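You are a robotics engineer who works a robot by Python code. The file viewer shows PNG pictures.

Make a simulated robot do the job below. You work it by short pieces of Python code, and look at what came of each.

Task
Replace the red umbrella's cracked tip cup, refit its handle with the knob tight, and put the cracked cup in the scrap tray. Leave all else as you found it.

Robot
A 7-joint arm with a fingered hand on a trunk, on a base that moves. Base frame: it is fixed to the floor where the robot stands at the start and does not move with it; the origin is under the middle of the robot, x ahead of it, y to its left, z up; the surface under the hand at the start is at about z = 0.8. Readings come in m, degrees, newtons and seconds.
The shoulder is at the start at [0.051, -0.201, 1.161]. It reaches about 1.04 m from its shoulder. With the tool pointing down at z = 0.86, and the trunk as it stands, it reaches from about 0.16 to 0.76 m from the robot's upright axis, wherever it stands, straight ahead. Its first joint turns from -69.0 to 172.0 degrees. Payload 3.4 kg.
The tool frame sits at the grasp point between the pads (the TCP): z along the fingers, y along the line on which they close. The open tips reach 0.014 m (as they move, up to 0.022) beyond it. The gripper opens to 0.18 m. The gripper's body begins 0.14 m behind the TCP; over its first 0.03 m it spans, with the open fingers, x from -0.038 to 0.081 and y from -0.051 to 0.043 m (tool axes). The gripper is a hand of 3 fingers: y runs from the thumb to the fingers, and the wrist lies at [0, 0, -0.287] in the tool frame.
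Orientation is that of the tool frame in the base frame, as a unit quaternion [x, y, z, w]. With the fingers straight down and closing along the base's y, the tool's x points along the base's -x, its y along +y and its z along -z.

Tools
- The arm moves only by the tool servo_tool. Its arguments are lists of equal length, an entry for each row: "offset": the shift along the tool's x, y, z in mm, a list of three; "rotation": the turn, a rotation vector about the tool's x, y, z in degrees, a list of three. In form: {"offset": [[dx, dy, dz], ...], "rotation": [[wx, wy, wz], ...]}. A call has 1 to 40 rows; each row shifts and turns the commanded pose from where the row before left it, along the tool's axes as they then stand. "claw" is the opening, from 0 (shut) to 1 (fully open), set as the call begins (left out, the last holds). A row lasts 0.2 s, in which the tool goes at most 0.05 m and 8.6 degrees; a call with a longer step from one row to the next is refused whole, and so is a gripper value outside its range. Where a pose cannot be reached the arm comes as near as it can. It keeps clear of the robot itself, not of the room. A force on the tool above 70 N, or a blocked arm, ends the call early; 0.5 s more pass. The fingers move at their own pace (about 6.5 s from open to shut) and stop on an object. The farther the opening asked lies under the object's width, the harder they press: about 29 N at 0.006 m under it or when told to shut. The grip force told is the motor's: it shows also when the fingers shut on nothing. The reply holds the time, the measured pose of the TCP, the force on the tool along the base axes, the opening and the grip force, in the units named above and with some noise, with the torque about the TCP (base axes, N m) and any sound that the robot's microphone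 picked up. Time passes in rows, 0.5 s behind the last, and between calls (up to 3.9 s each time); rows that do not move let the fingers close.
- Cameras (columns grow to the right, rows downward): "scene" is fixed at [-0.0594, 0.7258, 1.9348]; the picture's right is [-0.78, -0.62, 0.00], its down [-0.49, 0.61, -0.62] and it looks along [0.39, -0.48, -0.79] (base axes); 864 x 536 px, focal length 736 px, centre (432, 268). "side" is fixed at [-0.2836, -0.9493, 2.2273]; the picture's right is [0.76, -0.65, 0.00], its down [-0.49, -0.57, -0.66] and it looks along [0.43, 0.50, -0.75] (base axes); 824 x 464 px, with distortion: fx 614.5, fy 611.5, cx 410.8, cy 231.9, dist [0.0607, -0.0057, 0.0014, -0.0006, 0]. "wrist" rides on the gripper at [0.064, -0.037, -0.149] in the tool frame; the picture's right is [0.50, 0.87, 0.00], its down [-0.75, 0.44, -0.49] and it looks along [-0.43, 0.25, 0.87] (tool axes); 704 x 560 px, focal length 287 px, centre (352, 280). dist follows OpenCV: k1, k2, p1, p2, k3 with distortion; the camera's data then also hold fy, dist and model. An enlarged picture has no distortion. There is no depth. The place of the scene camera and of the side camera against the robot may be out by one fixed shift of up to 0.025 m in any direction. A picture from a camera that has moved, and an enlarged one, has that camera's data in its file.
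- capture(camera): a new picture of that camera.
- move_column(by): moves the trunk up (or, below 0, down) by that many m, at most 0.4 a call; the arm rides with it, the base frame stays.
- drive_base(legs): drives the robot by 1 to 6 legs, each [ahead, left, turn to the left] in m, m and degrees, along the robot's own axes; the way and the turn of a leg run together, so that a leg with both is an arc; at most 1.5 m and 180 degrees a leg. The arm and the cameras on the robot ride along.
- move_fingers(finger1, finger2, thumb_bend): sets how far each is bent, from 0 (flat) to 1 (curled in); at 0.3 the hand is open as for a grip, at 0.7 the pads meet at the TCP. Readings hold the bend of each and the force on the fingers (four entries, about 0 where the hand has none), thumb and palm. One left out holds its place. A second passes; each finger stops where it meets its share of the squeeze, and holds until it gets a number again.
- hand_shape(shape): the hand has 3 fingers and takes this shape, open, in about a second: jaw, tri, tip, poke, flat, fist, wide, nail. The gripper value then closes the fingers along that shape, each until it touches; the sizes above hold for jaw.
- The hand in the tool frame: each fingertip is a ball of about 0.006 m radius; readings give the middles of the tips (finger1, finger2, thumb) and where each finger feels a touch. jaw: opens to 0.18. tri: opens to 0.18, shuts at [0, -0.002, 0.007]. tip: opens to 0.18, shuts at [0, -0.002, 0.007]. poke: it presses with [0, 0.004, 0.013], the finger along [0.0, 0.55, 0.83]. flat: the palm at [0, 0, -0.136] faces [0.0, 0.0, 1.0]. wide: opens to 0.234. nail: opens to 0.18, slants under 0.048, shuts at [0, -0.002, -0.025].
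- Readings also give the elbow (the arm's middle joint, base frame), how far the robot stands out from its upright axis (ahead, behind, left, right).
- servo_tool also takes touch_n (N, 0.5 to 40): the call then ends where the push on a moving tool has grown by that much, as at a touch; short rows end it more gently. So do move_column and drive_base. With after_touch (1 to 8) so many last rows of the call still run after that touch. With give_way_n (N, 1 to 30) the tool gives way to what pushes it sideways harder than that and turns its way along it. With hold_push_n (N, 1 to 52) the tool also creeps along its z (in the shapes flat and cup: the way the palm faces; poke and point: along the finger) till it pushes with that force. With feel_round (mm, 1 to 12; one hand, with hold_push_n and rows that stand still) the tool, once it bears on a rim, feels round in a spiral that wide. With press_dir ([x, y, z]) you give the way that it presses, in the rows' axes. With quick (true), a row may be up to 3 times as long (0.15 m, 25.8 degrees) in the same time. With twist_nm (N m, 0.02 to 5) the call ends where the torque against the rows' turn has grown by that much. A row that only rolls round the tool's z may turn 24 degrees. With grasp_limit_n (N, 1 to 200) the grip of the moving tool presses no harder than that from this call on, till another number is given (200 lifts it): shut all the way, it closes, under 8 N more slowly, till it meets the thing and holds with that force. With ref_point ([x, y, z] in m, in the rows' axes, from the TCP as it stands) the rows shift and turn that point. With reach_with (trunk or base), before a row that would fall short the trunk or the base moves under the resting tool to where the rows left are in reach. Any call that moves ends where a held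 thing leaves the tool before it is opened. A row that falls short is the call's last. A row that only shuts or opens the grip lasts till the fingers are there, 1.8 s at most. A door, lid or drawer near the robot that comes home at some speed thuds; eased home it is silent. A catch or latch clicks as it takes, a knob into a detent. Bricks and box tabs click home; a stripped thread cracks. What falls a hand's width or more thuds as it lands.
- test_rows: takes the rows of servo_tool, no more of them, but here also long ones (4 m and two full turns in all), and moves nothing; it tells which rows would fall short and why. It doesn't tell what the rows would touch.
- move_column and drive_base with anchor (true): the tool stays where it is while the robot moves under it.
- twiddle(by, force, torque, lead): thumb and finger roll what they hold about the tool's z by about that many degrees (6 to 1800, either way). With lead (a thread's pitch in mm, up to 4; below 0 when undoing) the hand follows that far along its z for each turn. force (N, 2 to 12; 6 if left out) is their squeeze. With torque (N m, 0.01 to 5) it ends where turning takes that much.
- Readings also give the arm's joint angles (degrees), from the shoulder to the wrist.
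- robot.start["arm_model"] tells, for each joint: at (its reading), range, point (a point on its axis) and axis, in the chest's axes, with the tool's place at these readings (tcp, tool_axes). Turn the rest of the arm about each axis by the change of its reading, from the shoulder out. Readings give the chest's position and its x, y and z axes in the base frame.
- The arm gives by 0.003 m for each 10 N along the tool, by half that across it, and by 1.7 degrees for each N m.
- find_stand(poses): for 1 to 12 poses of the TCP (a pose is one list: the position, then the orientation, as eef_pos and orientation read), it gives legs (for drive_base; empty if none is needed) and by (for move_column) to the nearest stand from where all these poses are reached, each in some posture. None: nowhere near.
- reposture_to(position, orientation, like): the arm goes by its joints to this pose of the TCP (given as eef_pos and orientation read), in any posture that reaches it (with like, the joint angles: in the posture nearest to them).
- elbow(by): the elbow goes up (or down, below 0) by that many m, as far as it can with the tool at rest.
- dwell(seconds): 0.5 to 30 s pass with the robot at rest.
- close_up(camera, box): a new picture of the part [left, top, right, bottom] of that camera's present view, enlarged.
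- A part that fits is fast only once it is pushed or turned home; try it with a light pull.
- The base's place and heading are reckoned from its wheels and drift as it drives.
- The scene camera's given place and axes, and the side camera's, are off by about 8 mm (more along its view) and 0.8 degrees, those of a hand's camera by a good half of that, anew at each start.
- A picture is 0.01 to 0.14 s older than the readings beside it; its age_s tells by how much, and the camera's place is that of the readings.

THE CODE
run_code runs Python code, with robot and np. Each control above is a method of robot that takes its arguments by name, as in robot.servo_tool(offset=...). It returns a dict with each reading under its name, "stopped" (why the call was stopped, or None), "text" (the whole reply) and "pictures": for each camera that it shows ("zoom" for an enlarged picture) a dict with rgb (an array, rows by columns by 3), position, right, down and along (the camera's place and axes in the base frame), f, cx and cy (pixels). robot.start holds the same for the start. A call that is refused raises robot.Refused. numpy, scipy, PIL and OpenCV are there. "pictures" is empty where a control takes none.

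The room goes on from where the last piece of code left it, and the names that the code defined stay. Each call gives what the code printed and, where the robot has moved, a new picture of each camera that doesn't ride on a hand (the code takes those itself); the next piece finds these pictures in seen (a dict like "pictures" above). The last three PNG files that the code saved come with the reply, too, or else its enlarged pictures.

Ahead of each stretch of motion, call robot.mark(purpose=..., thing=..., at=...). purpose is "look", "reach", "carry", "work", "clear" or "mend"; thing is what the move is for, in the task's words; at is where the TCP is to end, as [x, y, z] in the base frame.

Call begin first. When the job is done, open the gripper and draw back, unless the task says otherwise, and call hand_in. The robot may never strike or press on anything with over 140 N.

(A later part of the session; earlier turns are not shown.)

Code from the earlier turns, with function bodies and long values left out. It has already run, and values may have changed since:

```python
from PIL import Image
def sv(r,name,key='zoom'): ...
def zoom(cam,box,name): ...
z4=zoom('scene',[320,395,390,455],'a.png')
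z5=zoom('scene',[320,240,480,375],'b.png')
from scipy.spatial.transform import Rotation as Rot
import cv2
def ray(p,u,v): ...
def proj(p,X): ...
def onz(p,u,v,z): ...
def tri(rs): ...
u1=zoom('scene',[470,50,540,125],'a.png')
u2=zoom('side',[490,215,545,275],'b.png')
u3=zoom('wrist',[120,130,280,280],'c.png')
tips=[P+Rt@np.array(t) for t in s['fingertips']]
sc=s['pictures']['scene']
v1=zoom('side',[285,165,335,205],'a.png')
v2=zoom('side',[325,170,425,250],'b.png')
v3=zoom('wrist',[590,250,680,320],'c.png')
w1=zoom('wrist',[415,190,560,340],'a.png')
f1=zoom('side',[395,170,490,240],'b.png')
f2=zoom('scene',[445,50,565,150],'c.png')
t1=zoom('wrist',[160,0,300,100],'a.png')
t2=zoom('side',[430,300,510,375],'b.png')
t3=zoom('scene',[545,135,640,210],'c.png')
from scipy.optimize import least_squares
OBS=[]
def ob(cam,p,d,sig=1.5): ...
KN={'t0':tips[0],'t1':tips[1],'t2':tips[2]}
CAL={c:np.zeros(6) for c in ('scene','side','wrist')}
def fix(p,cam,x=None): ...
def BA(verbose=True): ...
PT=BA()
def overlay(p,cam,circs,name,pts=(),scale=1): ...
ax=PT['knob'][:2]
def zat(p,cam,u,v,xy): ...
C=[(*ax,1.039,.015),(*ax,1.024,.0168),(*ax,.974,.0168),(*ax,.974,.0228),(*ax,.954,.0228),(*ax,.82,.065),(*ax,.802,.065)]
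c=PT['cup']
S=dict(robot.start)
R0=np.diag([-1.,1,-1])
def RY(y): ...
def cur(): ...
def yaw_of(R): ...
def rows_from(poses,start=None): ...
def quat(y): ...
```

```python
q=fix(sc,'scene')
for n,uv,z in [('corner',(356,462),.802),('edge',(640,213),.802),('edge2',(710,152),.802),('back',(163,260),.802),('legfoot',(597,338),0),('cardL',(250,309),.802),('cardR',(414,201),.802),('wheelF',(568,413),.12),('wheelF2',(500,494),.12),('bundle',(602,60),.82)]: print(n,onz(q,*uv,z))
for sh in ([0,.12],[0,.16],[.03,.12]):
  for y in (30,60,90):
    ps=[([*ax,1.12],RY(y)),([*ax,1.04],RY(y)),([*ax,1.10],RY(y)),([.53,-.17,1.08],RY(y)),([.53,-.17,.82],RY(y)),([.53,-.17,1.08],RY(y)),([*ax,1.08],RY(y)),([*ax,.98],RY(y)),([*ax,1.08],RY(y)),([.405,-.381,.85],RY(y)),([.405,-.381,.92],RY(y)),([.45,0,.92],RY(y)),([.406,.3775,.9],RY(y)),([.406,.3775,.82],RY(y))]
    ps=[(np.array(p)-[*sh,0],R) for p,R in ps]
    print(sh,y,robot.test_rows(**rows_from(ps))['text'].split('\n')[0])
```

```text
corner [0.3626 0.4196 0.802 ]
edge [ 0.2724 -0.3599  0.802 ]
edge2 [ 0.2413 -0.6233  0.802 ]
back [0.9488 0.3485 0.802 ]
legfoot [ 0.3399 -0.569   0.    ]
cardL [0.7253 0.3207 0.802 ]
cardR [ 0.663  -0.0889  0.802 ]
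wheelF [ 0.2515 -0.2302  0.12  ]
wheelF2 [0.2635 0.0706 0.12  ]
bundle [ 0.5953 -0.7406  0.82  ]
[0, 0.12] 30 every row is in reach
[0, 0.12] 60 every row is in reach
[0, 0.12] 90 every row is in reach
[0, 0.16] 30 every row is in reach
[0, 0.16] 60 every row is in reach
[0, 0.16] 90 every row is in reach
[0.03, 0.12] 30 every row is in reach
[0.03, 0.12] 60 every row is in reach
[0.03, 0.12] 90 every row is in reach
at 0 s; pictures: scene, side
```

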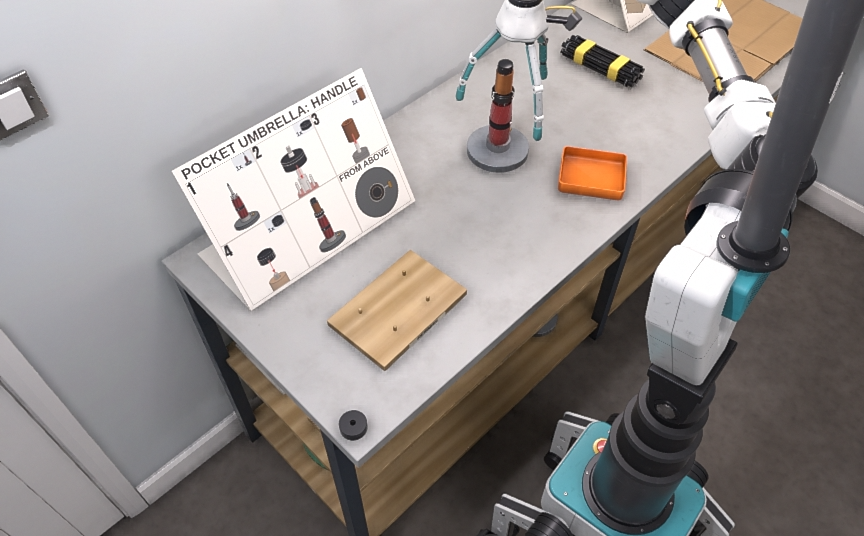

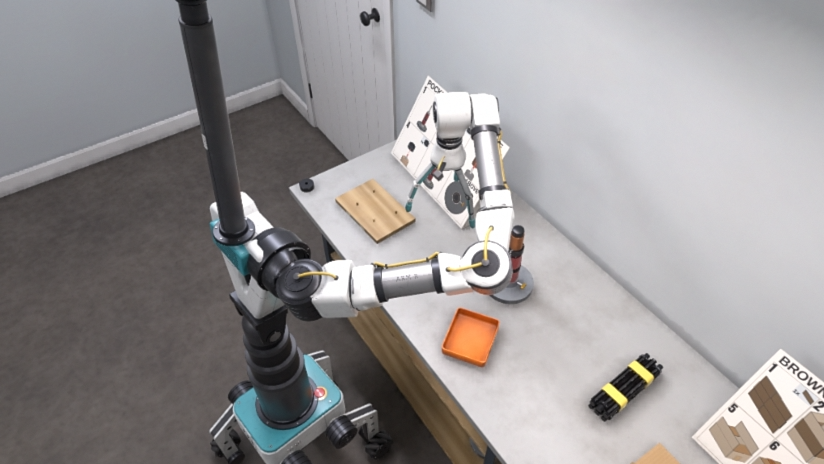

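```python
def upd(r,show=True):
    S.update({k:v for k,v in r.items() if k!='pictures'})
    if show:
        p,R=cur();print('t',S['time'],'stop',r['stopped'],'pos',p,'ypr',yaw_of(R).round(2),'F',S['force'],'T',S['ft_torque'],'w',S['grip_width'],'gf',S['grasp_force'],'\n  tips',S['fingertips'],'ff',S['finger forces'],'q',S['joint angles'],[ (k,r[k]) for k in r if k not in robot.start])
    return r
zoom('scene',[510,295,580,355],'a.png')
robot.mark(purpose='reach',thing='knob',at=[float(ax[0]),float(ax[1]),1.045])
r=upd(robot.drive_base(legs=[[0,0.12,0]],anchor=True));print(r['text'])
```

```text
t 2.9 stop None pos [ 0.4962 -0.1739  1.1036] ypr [0.11 0.11 0.11] F [-0.6, 0.6, 0.5] T [-0.01, 0.02, -0.01] w 0.1797 gf 0.1 
  tips [[0.0839, 0.0477, 0.0069], [-0.0824, 0.0482, 0.0069], [0.0004, -0.0949, 0.0073]] ff [0.0, 0.0, 0.0, 0.0, 0.0, 0.0] q [112.9, 58.4, -77.9, 93.7, -78.5, 115.7, 128.8] []
time: 2.9
eef_pos: [0.4962, -0.1739, 1.1036]
orientation: [-0.001, 1.0, 0.001, -0.001]
force: [-0.6, 0.6, 0.5]
ft_torque: [-0.01, 0.02, -0.01]
grip_width: 0.1797
grasp_force: 0.1
shape: jaw
bend: [0.3, 0.3, 0.3]
finger forces: [0.0, 0.0, 0.0, 0.0, 0.0, 0.0]
fingertips: [[0.0839, 0.0477, 0.0069], [-0.0824, 0.0482, 0.0069], [0.0004, -0.0949, 0.0073]]
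joint angles: [112.9, 58.4, -77.9, 93.7, -78.5, 115.7, 128.8]
elbow: [0.267, -0.3955, 1.234]
trunk travel left (down, up): [-0.269, 0.273]
robot x, y, heading: [-0.0016, 0.1213, -0.2]
stands out: [0.595, 0.256, 0.257, 0.594]
chest position: [0.0355, 0.112, 1.1636]
chest axes: [[0.9945, 0.0009, -0.1051], [-0.0004, 1.0, 0.0043], [0.1051, -0.0042, 0.9945]]
at 3 s; pictures: scene, side, a.png
```

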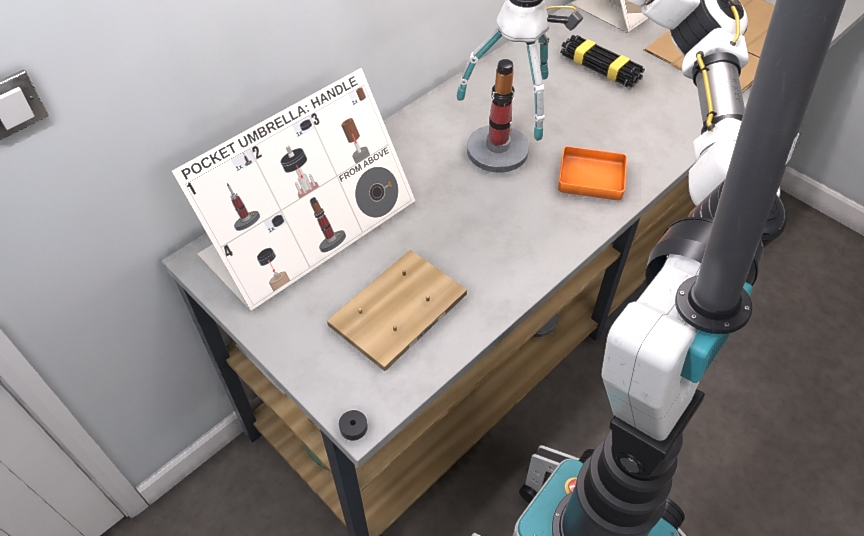

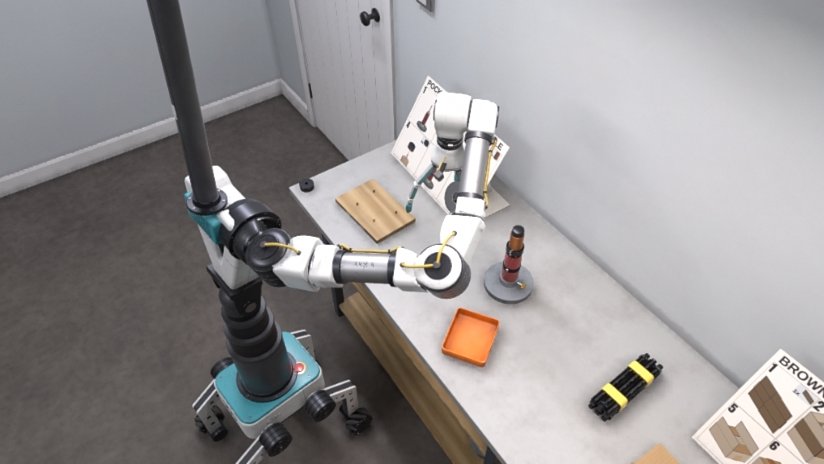

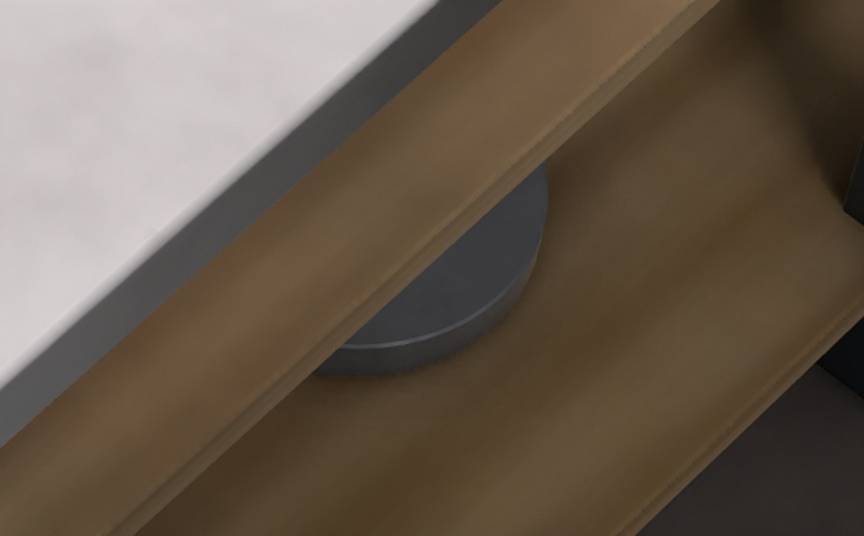

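```python
ref_side=zoom('side',[470,215,560,310],'ref_side.png')
def path(wps,yaw=None,v=0.2,blend=0.04,Rend=None,nmin=2,start=None):
    p0,Rs=cur() if start is None else start
    W=[p0]+[np.array(w,float) for w in wps]; pts=[W[0]]
    for i in range(1,len(W)-1):
        a=W[i-1]-W[i];b=W[i+1]-W[i];la,lb=np.linalg.norm(a),np.linalg.norm(b)
        bl=blend[i-1] if hasattr(blend,'__len__') else blend
        A=W[i]+a/la*min(bl,la*(.5 if i>1 else 1));B=W[i]+b/lb*min(bl,lb*(.5 if i<len(W)-2 else 1))
        for t in np.linspace(0,1,15): pts.append((1-t)**2*A+2*t*(1-t)*W[i]+t*t*B)
    pts.append(W[-1]);pts=np.array(pts)
    L=np.r_[0,np.cumsum(np.linalg.norm(np.diff(pts,axis=0),axis=1))]
    Re=Rend if Rend is not None else (Rs if yaw is None else RY(yaw))
    rv=Rot.from_matrix(Rs.T@Re).as_rotvec()
    n=int(max(nmin,np.ceil(1.5*L[-1]/(v*.2)),np.ceil(1.5*np.degrees(np.linalg.norm(rv))/8)))
    out=[]
    for k in range(1,n+1):
        t=k/n;s_=3*t*t-2*t**3
        out.append((np.array([np.interp(s_*L[-1],L,pts[:,j]) for j in range(3)]),Rs@Rot.from_rotvec(rv*s_).as_matrix()))
    return out
def go(wps,yaw=None,v=0.2,blend=0.04,Rend=None,nmin=2,still=0,**kw):
    rows=rows_from(path(wps,yaw,v,blend,Rend,nmin))
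    for _ in range(still): rows['offset'].append([0,0,0]);rows['rotation'].append([0,0,0])
    return upd(robot.servo_tool(**rows,**kw))
def mark(p,t,at): robot.mark(purpose=p,thing=t,at=[float(a) for a in at])
print(robot.test_rows(**rows_from(path([[*ax,1.10],[*ax,1.075]],20)))['text'])
mark('reach','knob',[*ax,1.045])
upd(robot.hand_shape(shape='tip'))
r=go([[*ax,1.10],[*ax,1.075]],20,v=.12,claw=0.33)
g1=zoom('scene',[470,35,540,110],'a.png');g2=zoom('side',[490,200,545,260],'b.png');g3=sv(robot.capture(camera='wrist'),'c.png','wrist')
```

```text
every row is in reach
fingertips at the last pose, as now bent (base frame): [[0.516, -0.302, 1.07], [0.672, -0.246, 1.07], [0.643, -0.41, 1.07]]
t 3.8 stop None pos [ 0.4963 -0.1742  1.1036] ypr [-0.    0.11  0.11] F [-0.4, -0.3, -0.1] T [0.04, -0.01, -0.01] w 0.1797 gf 0.1 
  tips [[0.0839, 0.0477, 0.0069], [-0.0824, 0.0482, 0.0069], [0.0004, -0.0949, 0.0073]] ff [0.0, 0.0, 0.0, 0.0, 0.0, 0.1] q [113.0, 58.4, -77.9, 93.7, -78.5, 115.8, 128.9] []
t 7.8 stop None pos [ 0.6105 -0.3191  1.0759] ypr [19.92  0.   -0.  ] F [0.8, -0.1, -0.4] T [0.03, -0.01, -0.01] w 0.0584 gf 0.1 
  tips [[0.0305, 0.0176, 0.0075], [-0.0307, 0.0182, 0.0087], [0.0005, -0.0356, 0.0071]] ff [0.0, 0.0, 0.0, 0.0, 0.0, 0.0] q [120.5, 55.5, -98.0, 61.9, -83.9, 107.4, 76.3] [("joints allow a turn about the tool's z of", [90.0, -240.0])]
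at 8 s; pictures: scene, side, a.png, b.png, c.png
```

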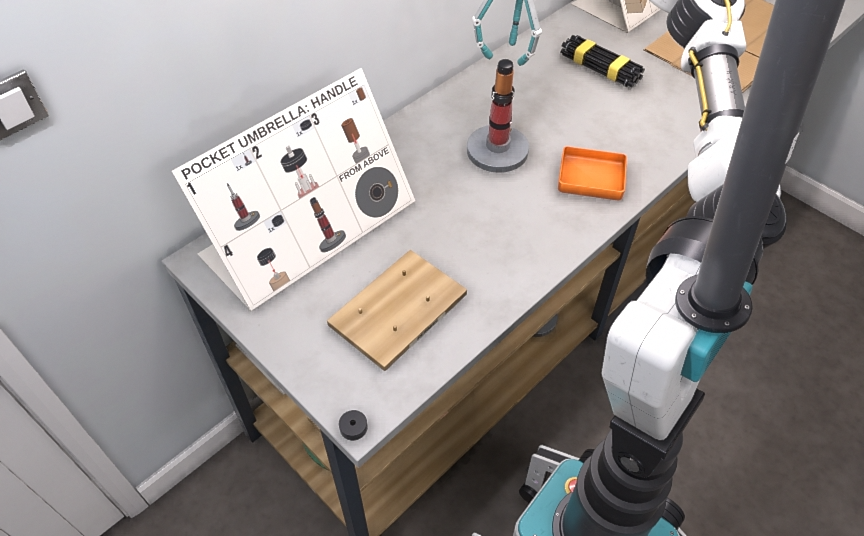

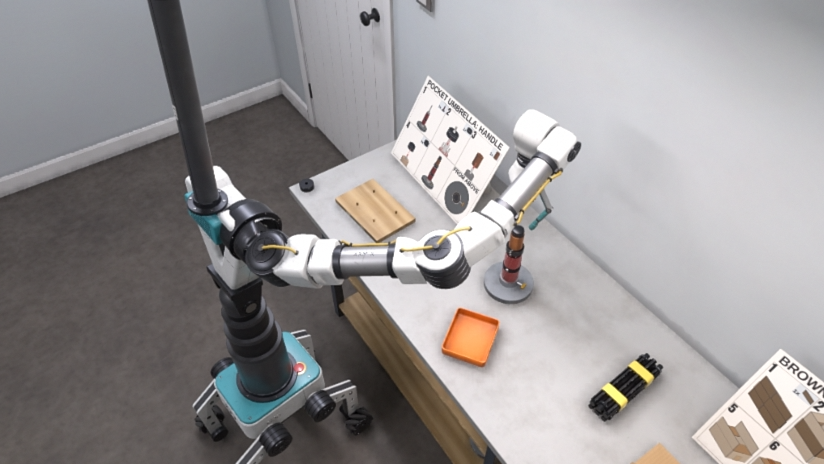

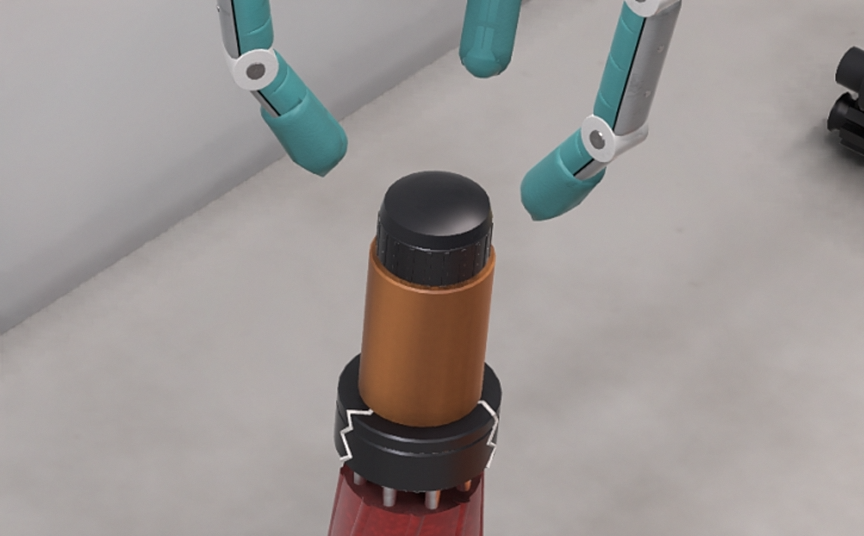

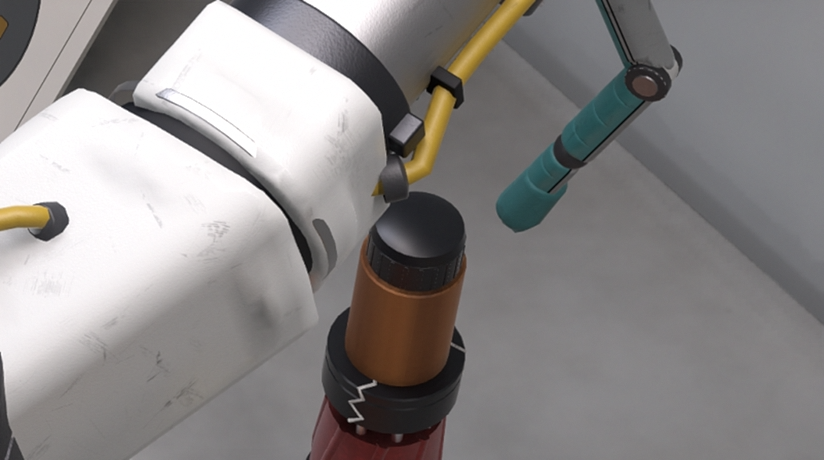

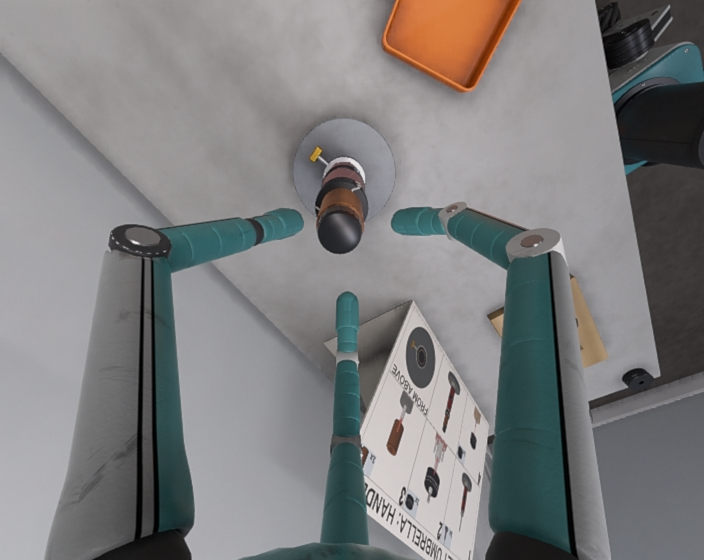

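```python
g4=zoom('wrist',[255,160,435,320],'c.png')
def tipsW():
    p,R=cur();return [p+R@np.array(t) for t in S['fingertips']]
C=[(*ax,1.039,.016),(*ax,1.026,.018),(*ax,.979,.0237),(*ax,.82,.068)]
overlay(g4,'wrist',C,'a.png',tipsW(),scale=1.5);overlay(g1,'scene',C,'b.png',tipsW());overlay(g2,'side',C,'c.png',tipsW())
print([proj(fix(g4,'wrist'),t) for t in tipsW()])
```

```text
[array([553.335 , 228.7645]), array([368.8961, 494.2278]), array([180.1507, 223.8504])]
at 8 s; pictures: a.png, b.png, c.png
```

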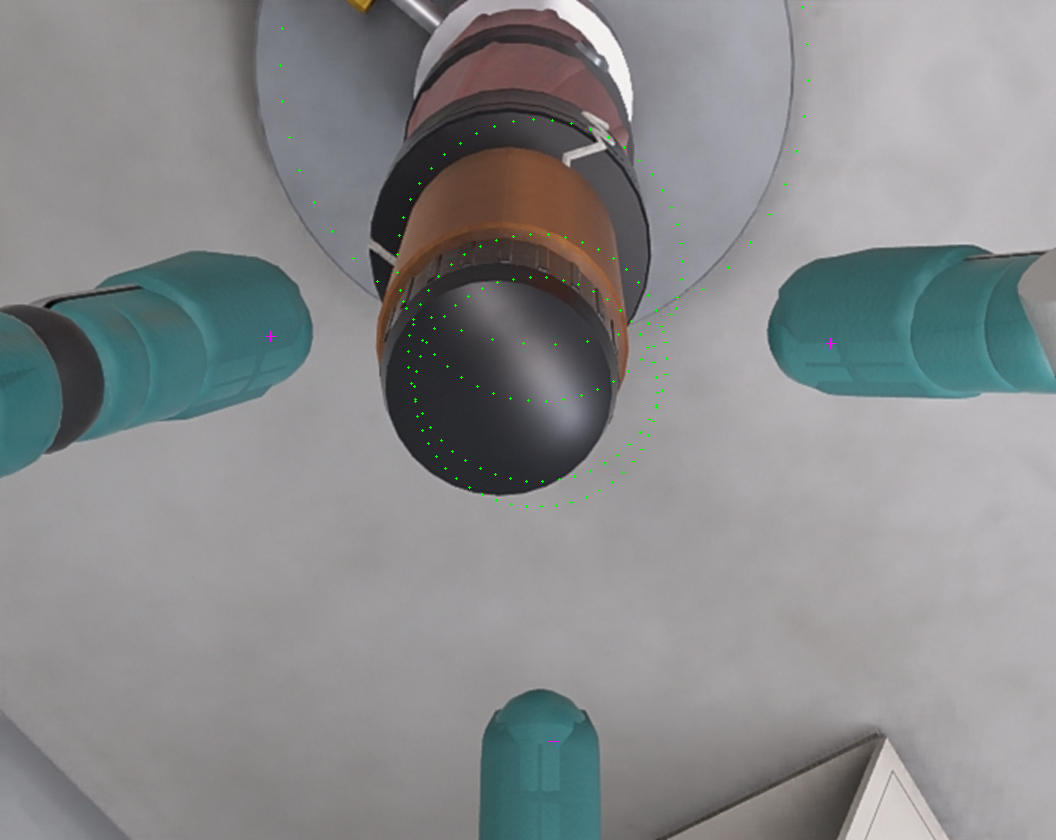

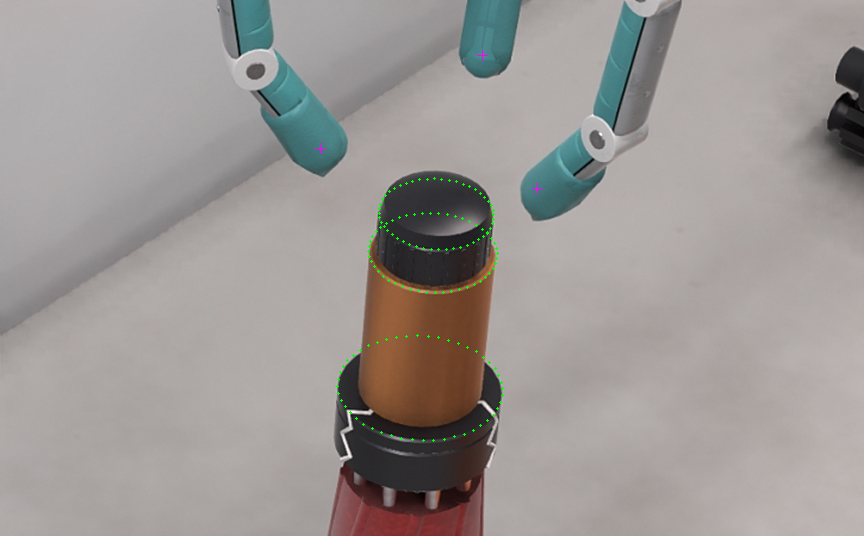

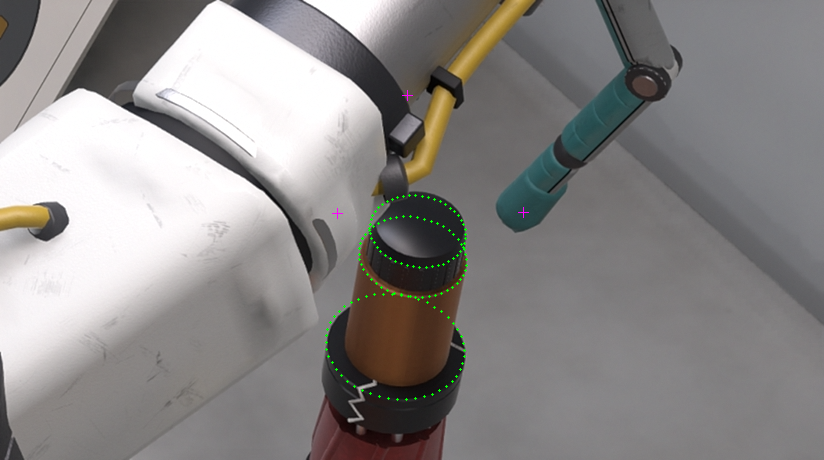

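```python
OLD=[i for i,o in enumerate(OBS) if o[0]=='wrist' or o[4] in KN]
T=tipsW();KN.update(s0=T[0],s1=T[1],s2=T[2])
ob('wrist',g4,dict(s0=(820/1.5,334/1.5),s1=(540/1.5,738/1.5),s2=(261/1.5,328/1.5)),2)
ob('wrist',g4,dict(knob=(499/1.5,388/1.5)),2.5)
ob('scene',g1,dict(s0=(545,192),s1=(322,147),s2=(486,55)),3);ob('side',g2,dict(s2=(518,209)),3)
ob('wrist',g3,dict(T1=(384,46),T2=(468,90),cup=(641,381),cA=(488,317)),1)
DR=np.zeros(6)
def BA(verbose=True):
    global DR
    names=sorted({o[4] for o in OBS if o[4] not in KN})
    X0=[tri([ray(fix(o[1],o[0]),o[2],o[3]) for o in OBS if o[4]==n])[0] for n in names]
    cams=['scene','side','wrist'];c0=np.array([.495,-.17,1.1])
    def res(x):
        pts=dict(KN);pts.update({n:x[24+3*i:27+3*i] for i,n in enumerate(names)})
        Rd=Rot.from_rotvec(x[21:24]).as_matrix();td=x[18:21]
        r=[]
        for j,(c,p,u,v,n,sg) in enumerate(OBS):
            i=cams.index(c);X=pts[n]
            if j in OLD:
                X=Rd.T@(X-c0-td)+c0 if c=='wrist' else Rd@(X-c0)+c0+td
            r+=list((proj(fix(p,c,x[6*i:6*i+6]),X)-[u,v])/sg)
        for i,(a,b) in enumerate([(.015,.7),(.015,.7),(.003,.35),(.002,.2)]):
            r+=list(x[6*i:6*i+3]/a)+list(x[6*i+3:6*i+6]/np.radians(b))
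        for g in (['A','B','C','D'],['cA','cB','cC','cD'],['T1','T2','T3','T4']):
            z=np.array([pts[n][2] for n in g]); r+=list((z-z.mean())/.0004)
        return np.array(r)
    so=least_squares(res,np.concatenate([CAL[c] for c in cams]+[DR]+X0),x_scale=.01)
    for i,c in enumerate(cams): CAL[c]=so.x[6*i:6*i+6]
    DR=so.x[18:24]
    sdv=np.sqrt(np.diag(np.linalg.inv(so.jac.T@so.jac)))
    PT={n:so.x[24+3*i:27+3*i] for i,n in enumerate(names)}
    if verbose:
        for c in cams: print(c,CAL[c][:3],np.degrees(CAL[c][3:]))
        print('drift',DR[:3],np.degrees(DR[3:]))
        for i,n in enumerate(names): print(n,PT[n],sdv[24+3*i:27+3*i])
        print('cost',so.cost,[(o[0],o[4],so.fun[2*i:2*i+2].round(1)) for i,o in enumerate(OBS) if np.abs(so.fun[2*i:2*i+2]).max()>1.5])
    return PT
PT=BA();ax=PT['knob'][:2];dz=PT['knob'][2]-1.0413
C=[(*ax,1.039+dz,.016),(*ax,1.026+dz,.018),(*ax,.979+dz,.0237),(*ax,.82+dz,.068)]
overlay(g4,'wrist',C,'a.png',tipsW(),scale=1.5);overlay(g1,'scene',C,'b.png',tipsW());overlay(g2,'side',C,'c.png',tipsW())
```

```text
scene [-0.0039 -0.0144 -0.001 ] [-0.0235 -0.4682 -0.3653]
side [ 0.0003 -0.0106  0.0227] [-0.2355  0.0253  0.0473]
wrist [ 0.002   0.0032 -0.0006] [-0.3215  0.5066 -0.1326]
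drift [ 0.0018 -0.0029 -0.0026] [-0.1415 -0.1141  0.2418]
A [0.5418 0.0844 0.8294] [0.0017 0.0019 0.0019]
B [0.4685 0.1025 0.8293] [0.0017 0.002  0.0019]
C [0.4725 0.1908 0.8294] [0.002  0.0024 0.0019]
D [0.5474 0.2026 0.8295] [0.002  0.0024 0.0019]
T1 [ 0.4922 -0.4011  0.8312] [0.0011 0.0011 0.0017]
T2 [ 0.4404 -0.3044  0.831 ] [0.0012 0.0011 0.0017]
T3 [ 0.3236 -0.3667  0.8311] [0.0017 0.0018 0.0017]
T4 [ 0.3755 -0.4647  0.8311] [0.0017 0.0018 0.0017]
cA [0.5732 0.0296 0.8177] [0.0016 0.0017 0.0019]
cB [0.4266 0.0363 0.8178] [0.0016 0.0018 0.0019]
cC [0.4367 0.2608 0.8178] [0.0022 0.0027 0.002 ]
cD [0.5831 0.2549 0.8178] [0.0022 0.0026 0.002 ]
cup [0.4058 0.3754 0.8193] [0.0025 0.0031 0.0024]
knob [ 0.6147 -0.3228  1.0387] [0.0006 0.0005 0.001 ]
tc [0.3615 0.4146 0.7987] [0.0028 0.0036 0.0028]
cost 24.98652677184133 [('wrist', 'cA', array([1.6, 2.5]))]
at 8 s; pictures: a.png, b.png, c.png
```

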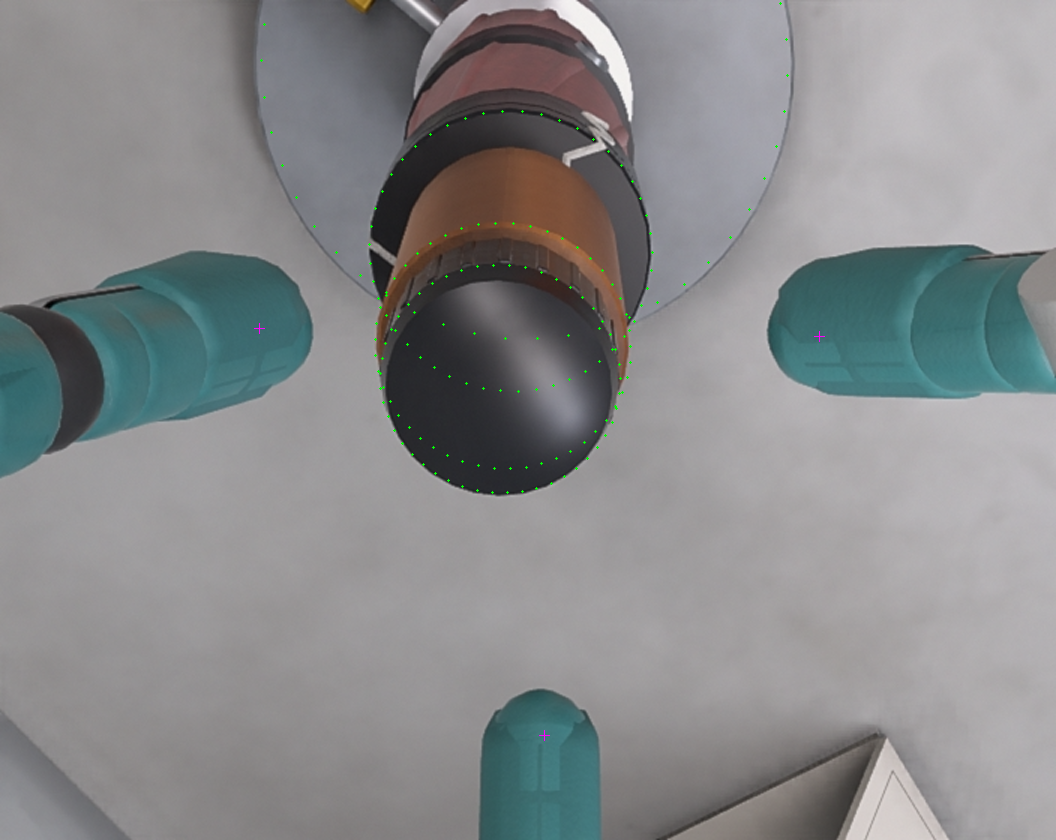

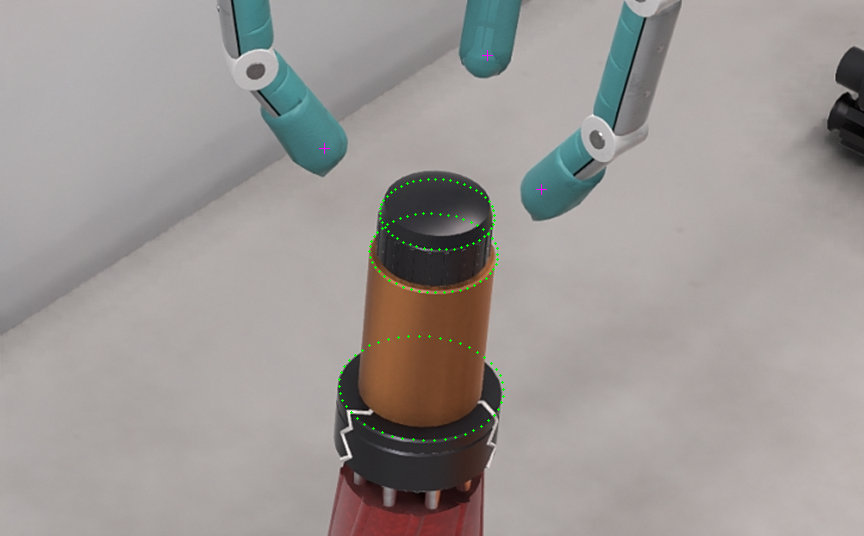

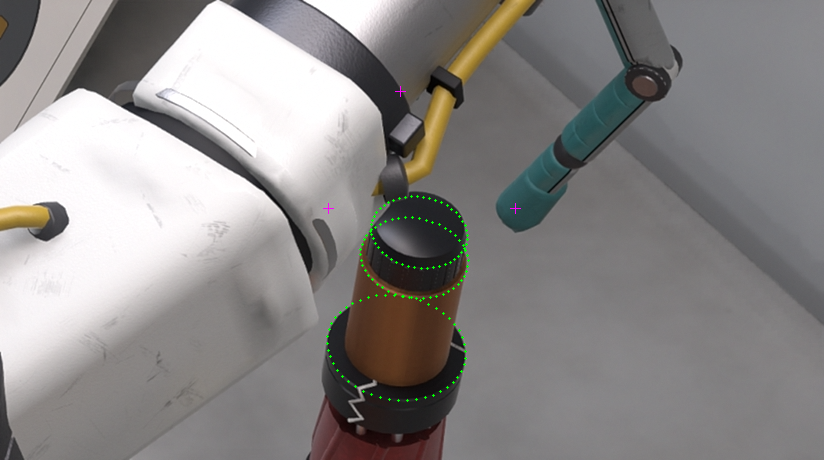

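```python
mark('reach','knob',[*ax,1.0395])
r=go([[*ax,1.058],[*ax,1.0395]],20,v=.06,blend=.01,claw=0.22)
zoom('scene',[275,135,315,175],'a.png')
g1=zoom('scene',[470,35,540,110],'b.png');g4=zoom('wrist',[270,190,430,330],'c.png')
C=[(*ax,1.0375,.016),(*ax,1.024,.018),(*ax,.9765,.0237)]
overlay(g4,'wrist',C,'c.png',tipsW(),scale=1.5)
```

```text
t 9.1 stop None pos [ 0.6149 -0.3239  1.0397] ypr [19.92  0.   -0.  ] F [-0.3, -0.3, 0.7] T [0.0, 0.0, -0.03] w 0.0382 gf 0.0 
  tips [[0.0217, 0.0129, 0.0071], [-0.0217, 0.0131, 0.0073], [-0.0003, -0.0261, 0.0069]] ff [0.1, 0.0, 0.0, 0.0, 0.0, 0.1] q [117.4, 56.8, -98.1, 63.4, -84.3, 104.1, 76.4] [("joints allow a turn about the tool's z of", [90.0, -240.0])]
at 9 s; pictures: scene, side, a.png, b.png, c.png
```

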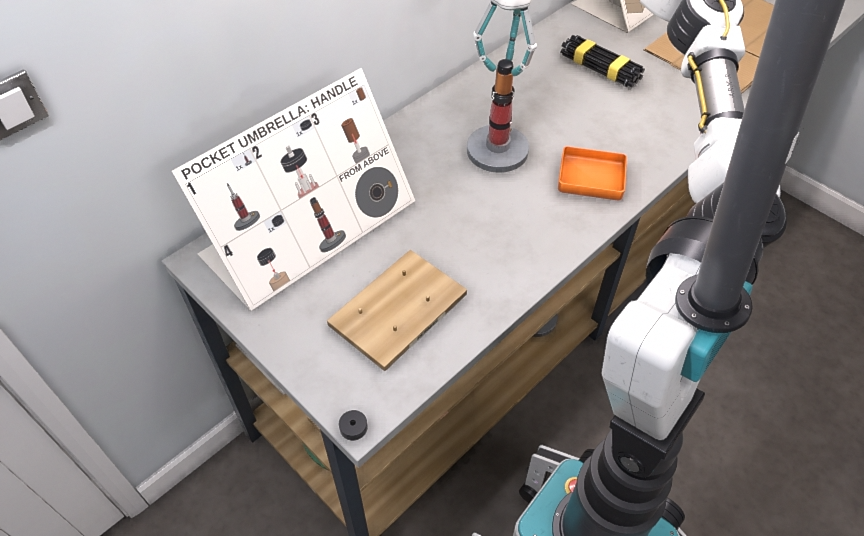

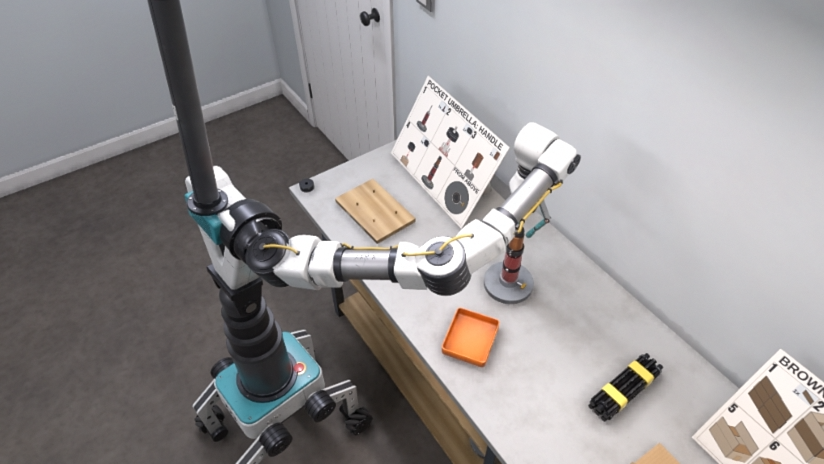

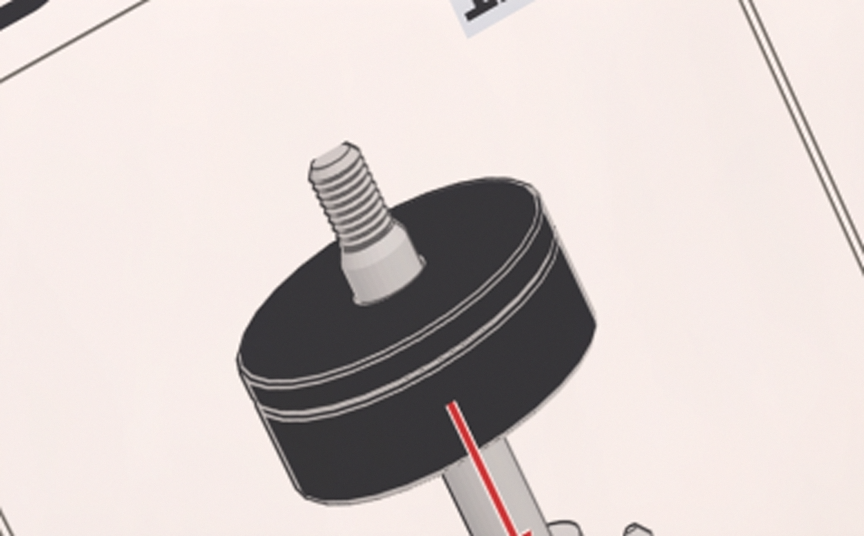

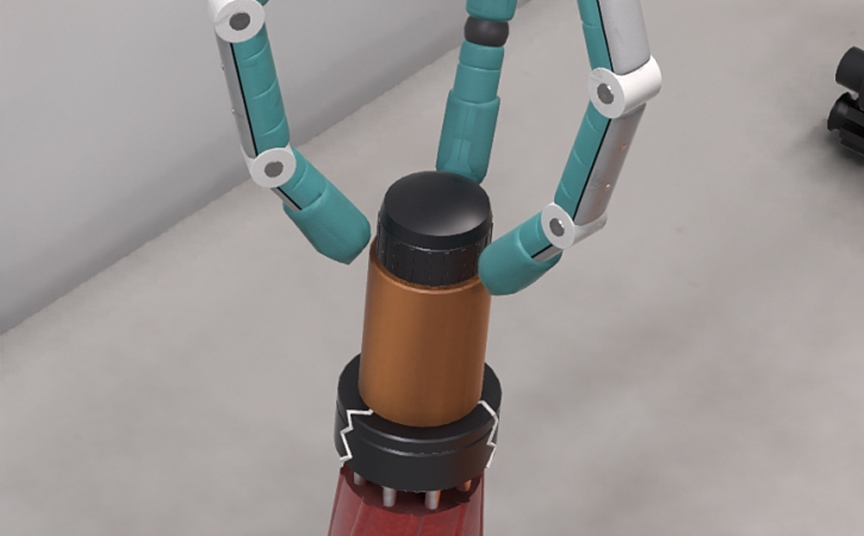

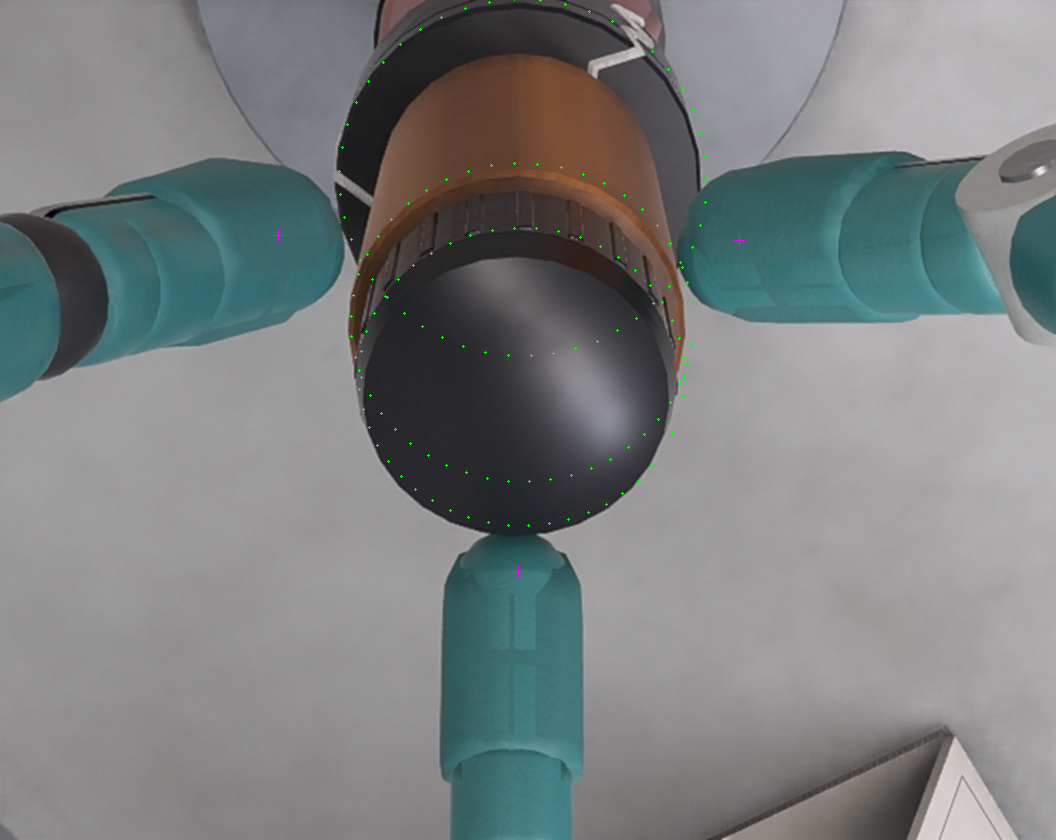

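```python
mark('work','knob',[*ax,1.040])
r=upd(robot.twiddle(by=-45,force=10,torque=0.7,lead=-1.25));print(r['text'])
zoom('side',[470,215,560,310],'a.png')
g1=zoom('scene',[470,35,540,110],'b.png');g4=zoom('wrist',[270,190,430,330],'c.png')
```

```text
t 14.5 stop None pos [ 0.615  -0.3234  1.0395] ypr [65.09  0.   -0.  ] F [-0.5, 1.1, 0.8] T [0.01, -0.02, -0.01] w 0.0376 gf 0.1 
  tips [[0.0209, 0.012, 0.0066], [-0.0212, 0.0122, 0.007], [0.0003, -0.0257, 0.0076]] ff [0.0, 0.0, 0.1, 0.0, 0.0, 0.0] q [116.1, 56.9, -95.9, 63.5, -85.5, 104.8, 31.5] [('mean force', [0.39, -0.12, -0.05]), ('fingers rolled', -45.0), ('strokes', 1)]
time: 14.5
eef_pos: [0.615, -0.3234, 1.0395]
orientation: [-0.538, 0.843, 0.0, 0.0]
force: [-0.5, 1.1, 0.8]
mean force: [0.39, -0.12, -0.05]
ft_torque: [0.01, -0.02, -0.01]
grip_width: 0.0376
grasp_force: 0.1
shape: tip
bend: [0.62, 0.62, 0.61]
finger forces: [0.0, 0.0, 0.1, 0.0, 0.0, 0.0]
fingertips: [[0.0209, 0.012, 0.0066], [-0.0212, 0.0122, 0.007], [0.0003, -0.0257, 0.0076]]
joint angles: [116.1, 56.9, -95.9, 63.5, -85.5, 104.8, 31.5]
elbow: [0.2737, -0.3899, 1.2382]
trunk travel left (down, up): [-0.269, 0.273]
robot x, y, heading: [-0.0016, 0.1212, -0.2]
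stands out: [0.687, 0.256, 0.257, 0.584]
chest position: [0.0358, 0.1105, 1.1622]
chest axes: [[0.9944, 0.001, -0.1058], [-0.0004, 1.0, 0.0057], [0.1058, -0.0056, 0.9944]]
fingers rolled: -45.0
strokes: 1
at 15 s; pictures: scene, side, a.png, b.png, c.png
```

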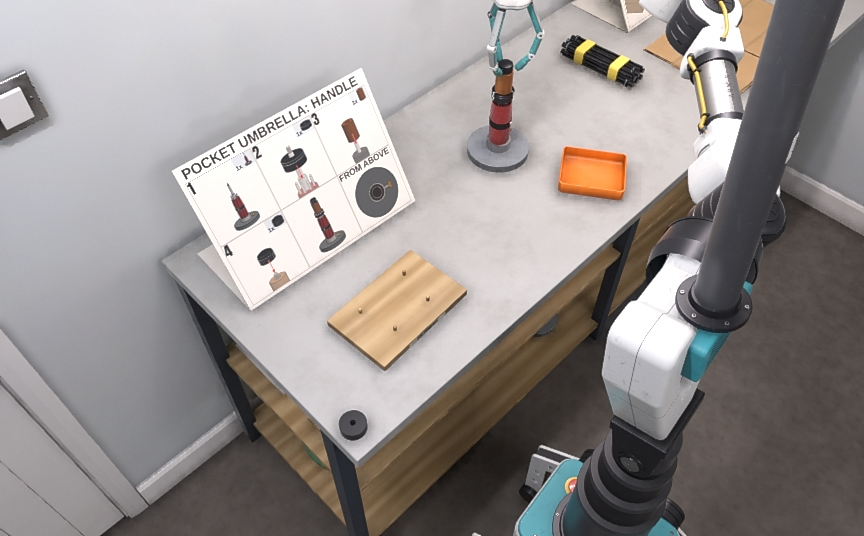

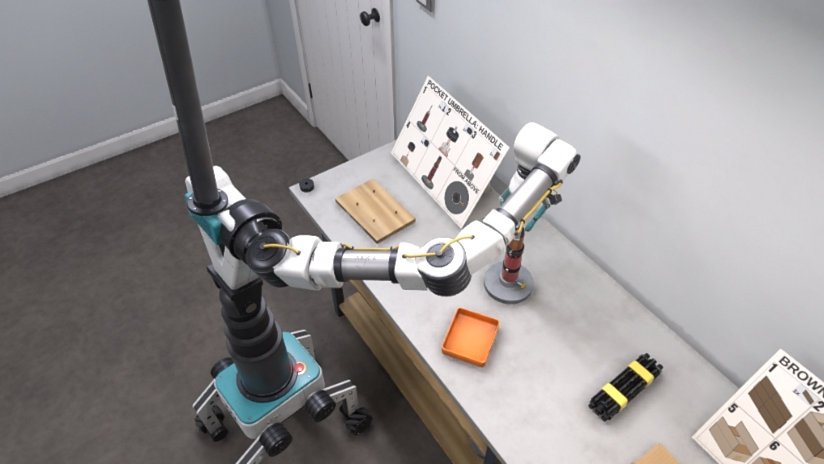

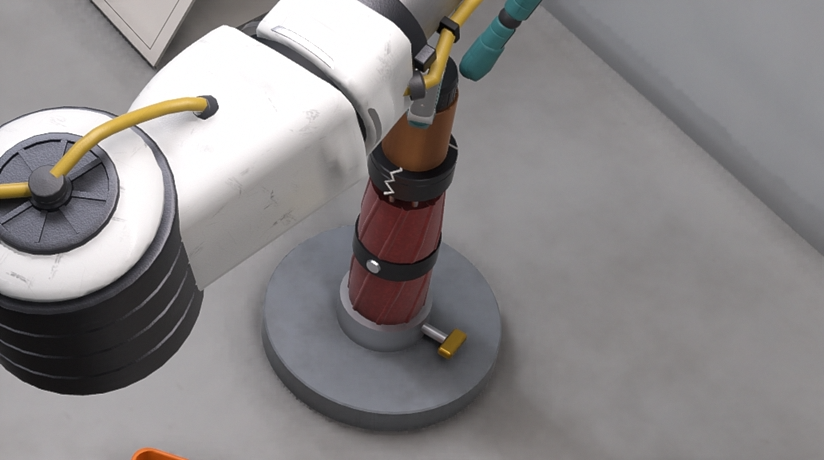

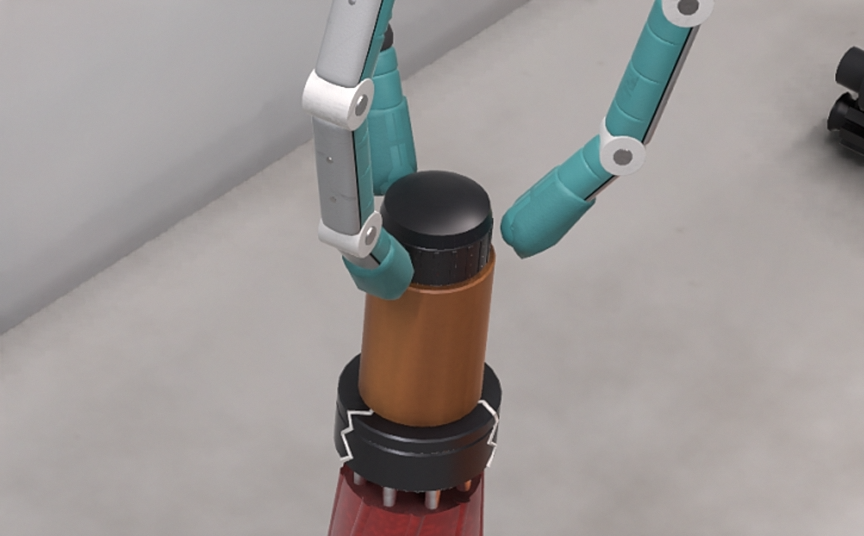

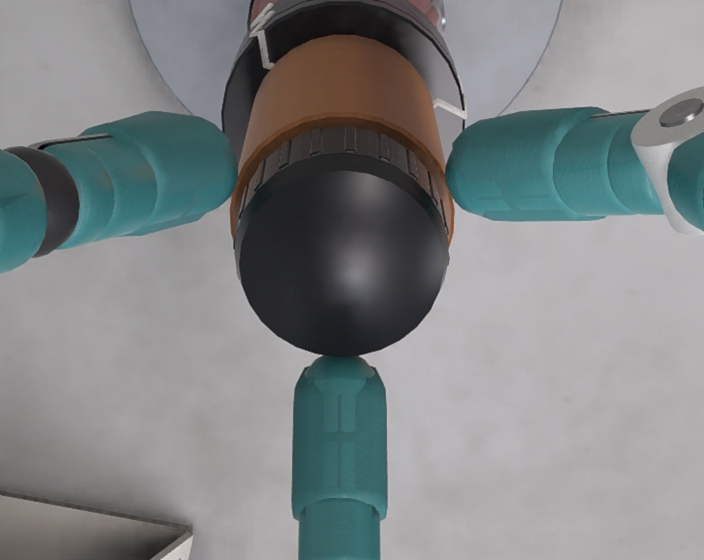

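```python
mark('work','knob',[*ax,1.043])
r=upd(robot.twiddle(by=-720,force=8,lead=-1.25));print(r['text'][-200:])
zoom('side',[470,215,560,310],'a.png')
g1=zoom('scene',[470,35,540,110],'b.png');g4=zoom('wrist',[270,190,430,330],'c.png')
```

```text
t 60.5 stop None pos [ 0.6158 -0.3208  1.0428] ypr [-115.07   -0.07    0.32] F [-0.1, -0.4, 0.1] T [0.03, -0.04, 0.01] w 0.0388 gf 0.1 
  tips [[0.0232, 0.0138, 0.0075], [-0.0235, 0.0133, 0.0072], [0.0005, -0.0266, 0.0074]] ff [0.0, 0.2, 0.0, 0.1, 0.0, 0.0] q [106.4, 56.7, -77.5, 63.5, -94.5, 111.1, -148.3] [('mean force', [-0.14, -0.17, -0.52]), ('fingers rolled', -720.0), ('strokes', 5)]
ds out: [0.679, 0.256, 0.257, 0.587]
chest position: [0.0371, 0.1099, 1.1592]
chest axes: [[0.994, 0.0011, -0.1091], [-0.0005, 1.0, 0.0058], [0.1091, -0.0057, 0.994]]
fingers rolled: -720.0
strokes: 5
at 61 s; pictures: scene, side, a.png, b.png, c.png
```

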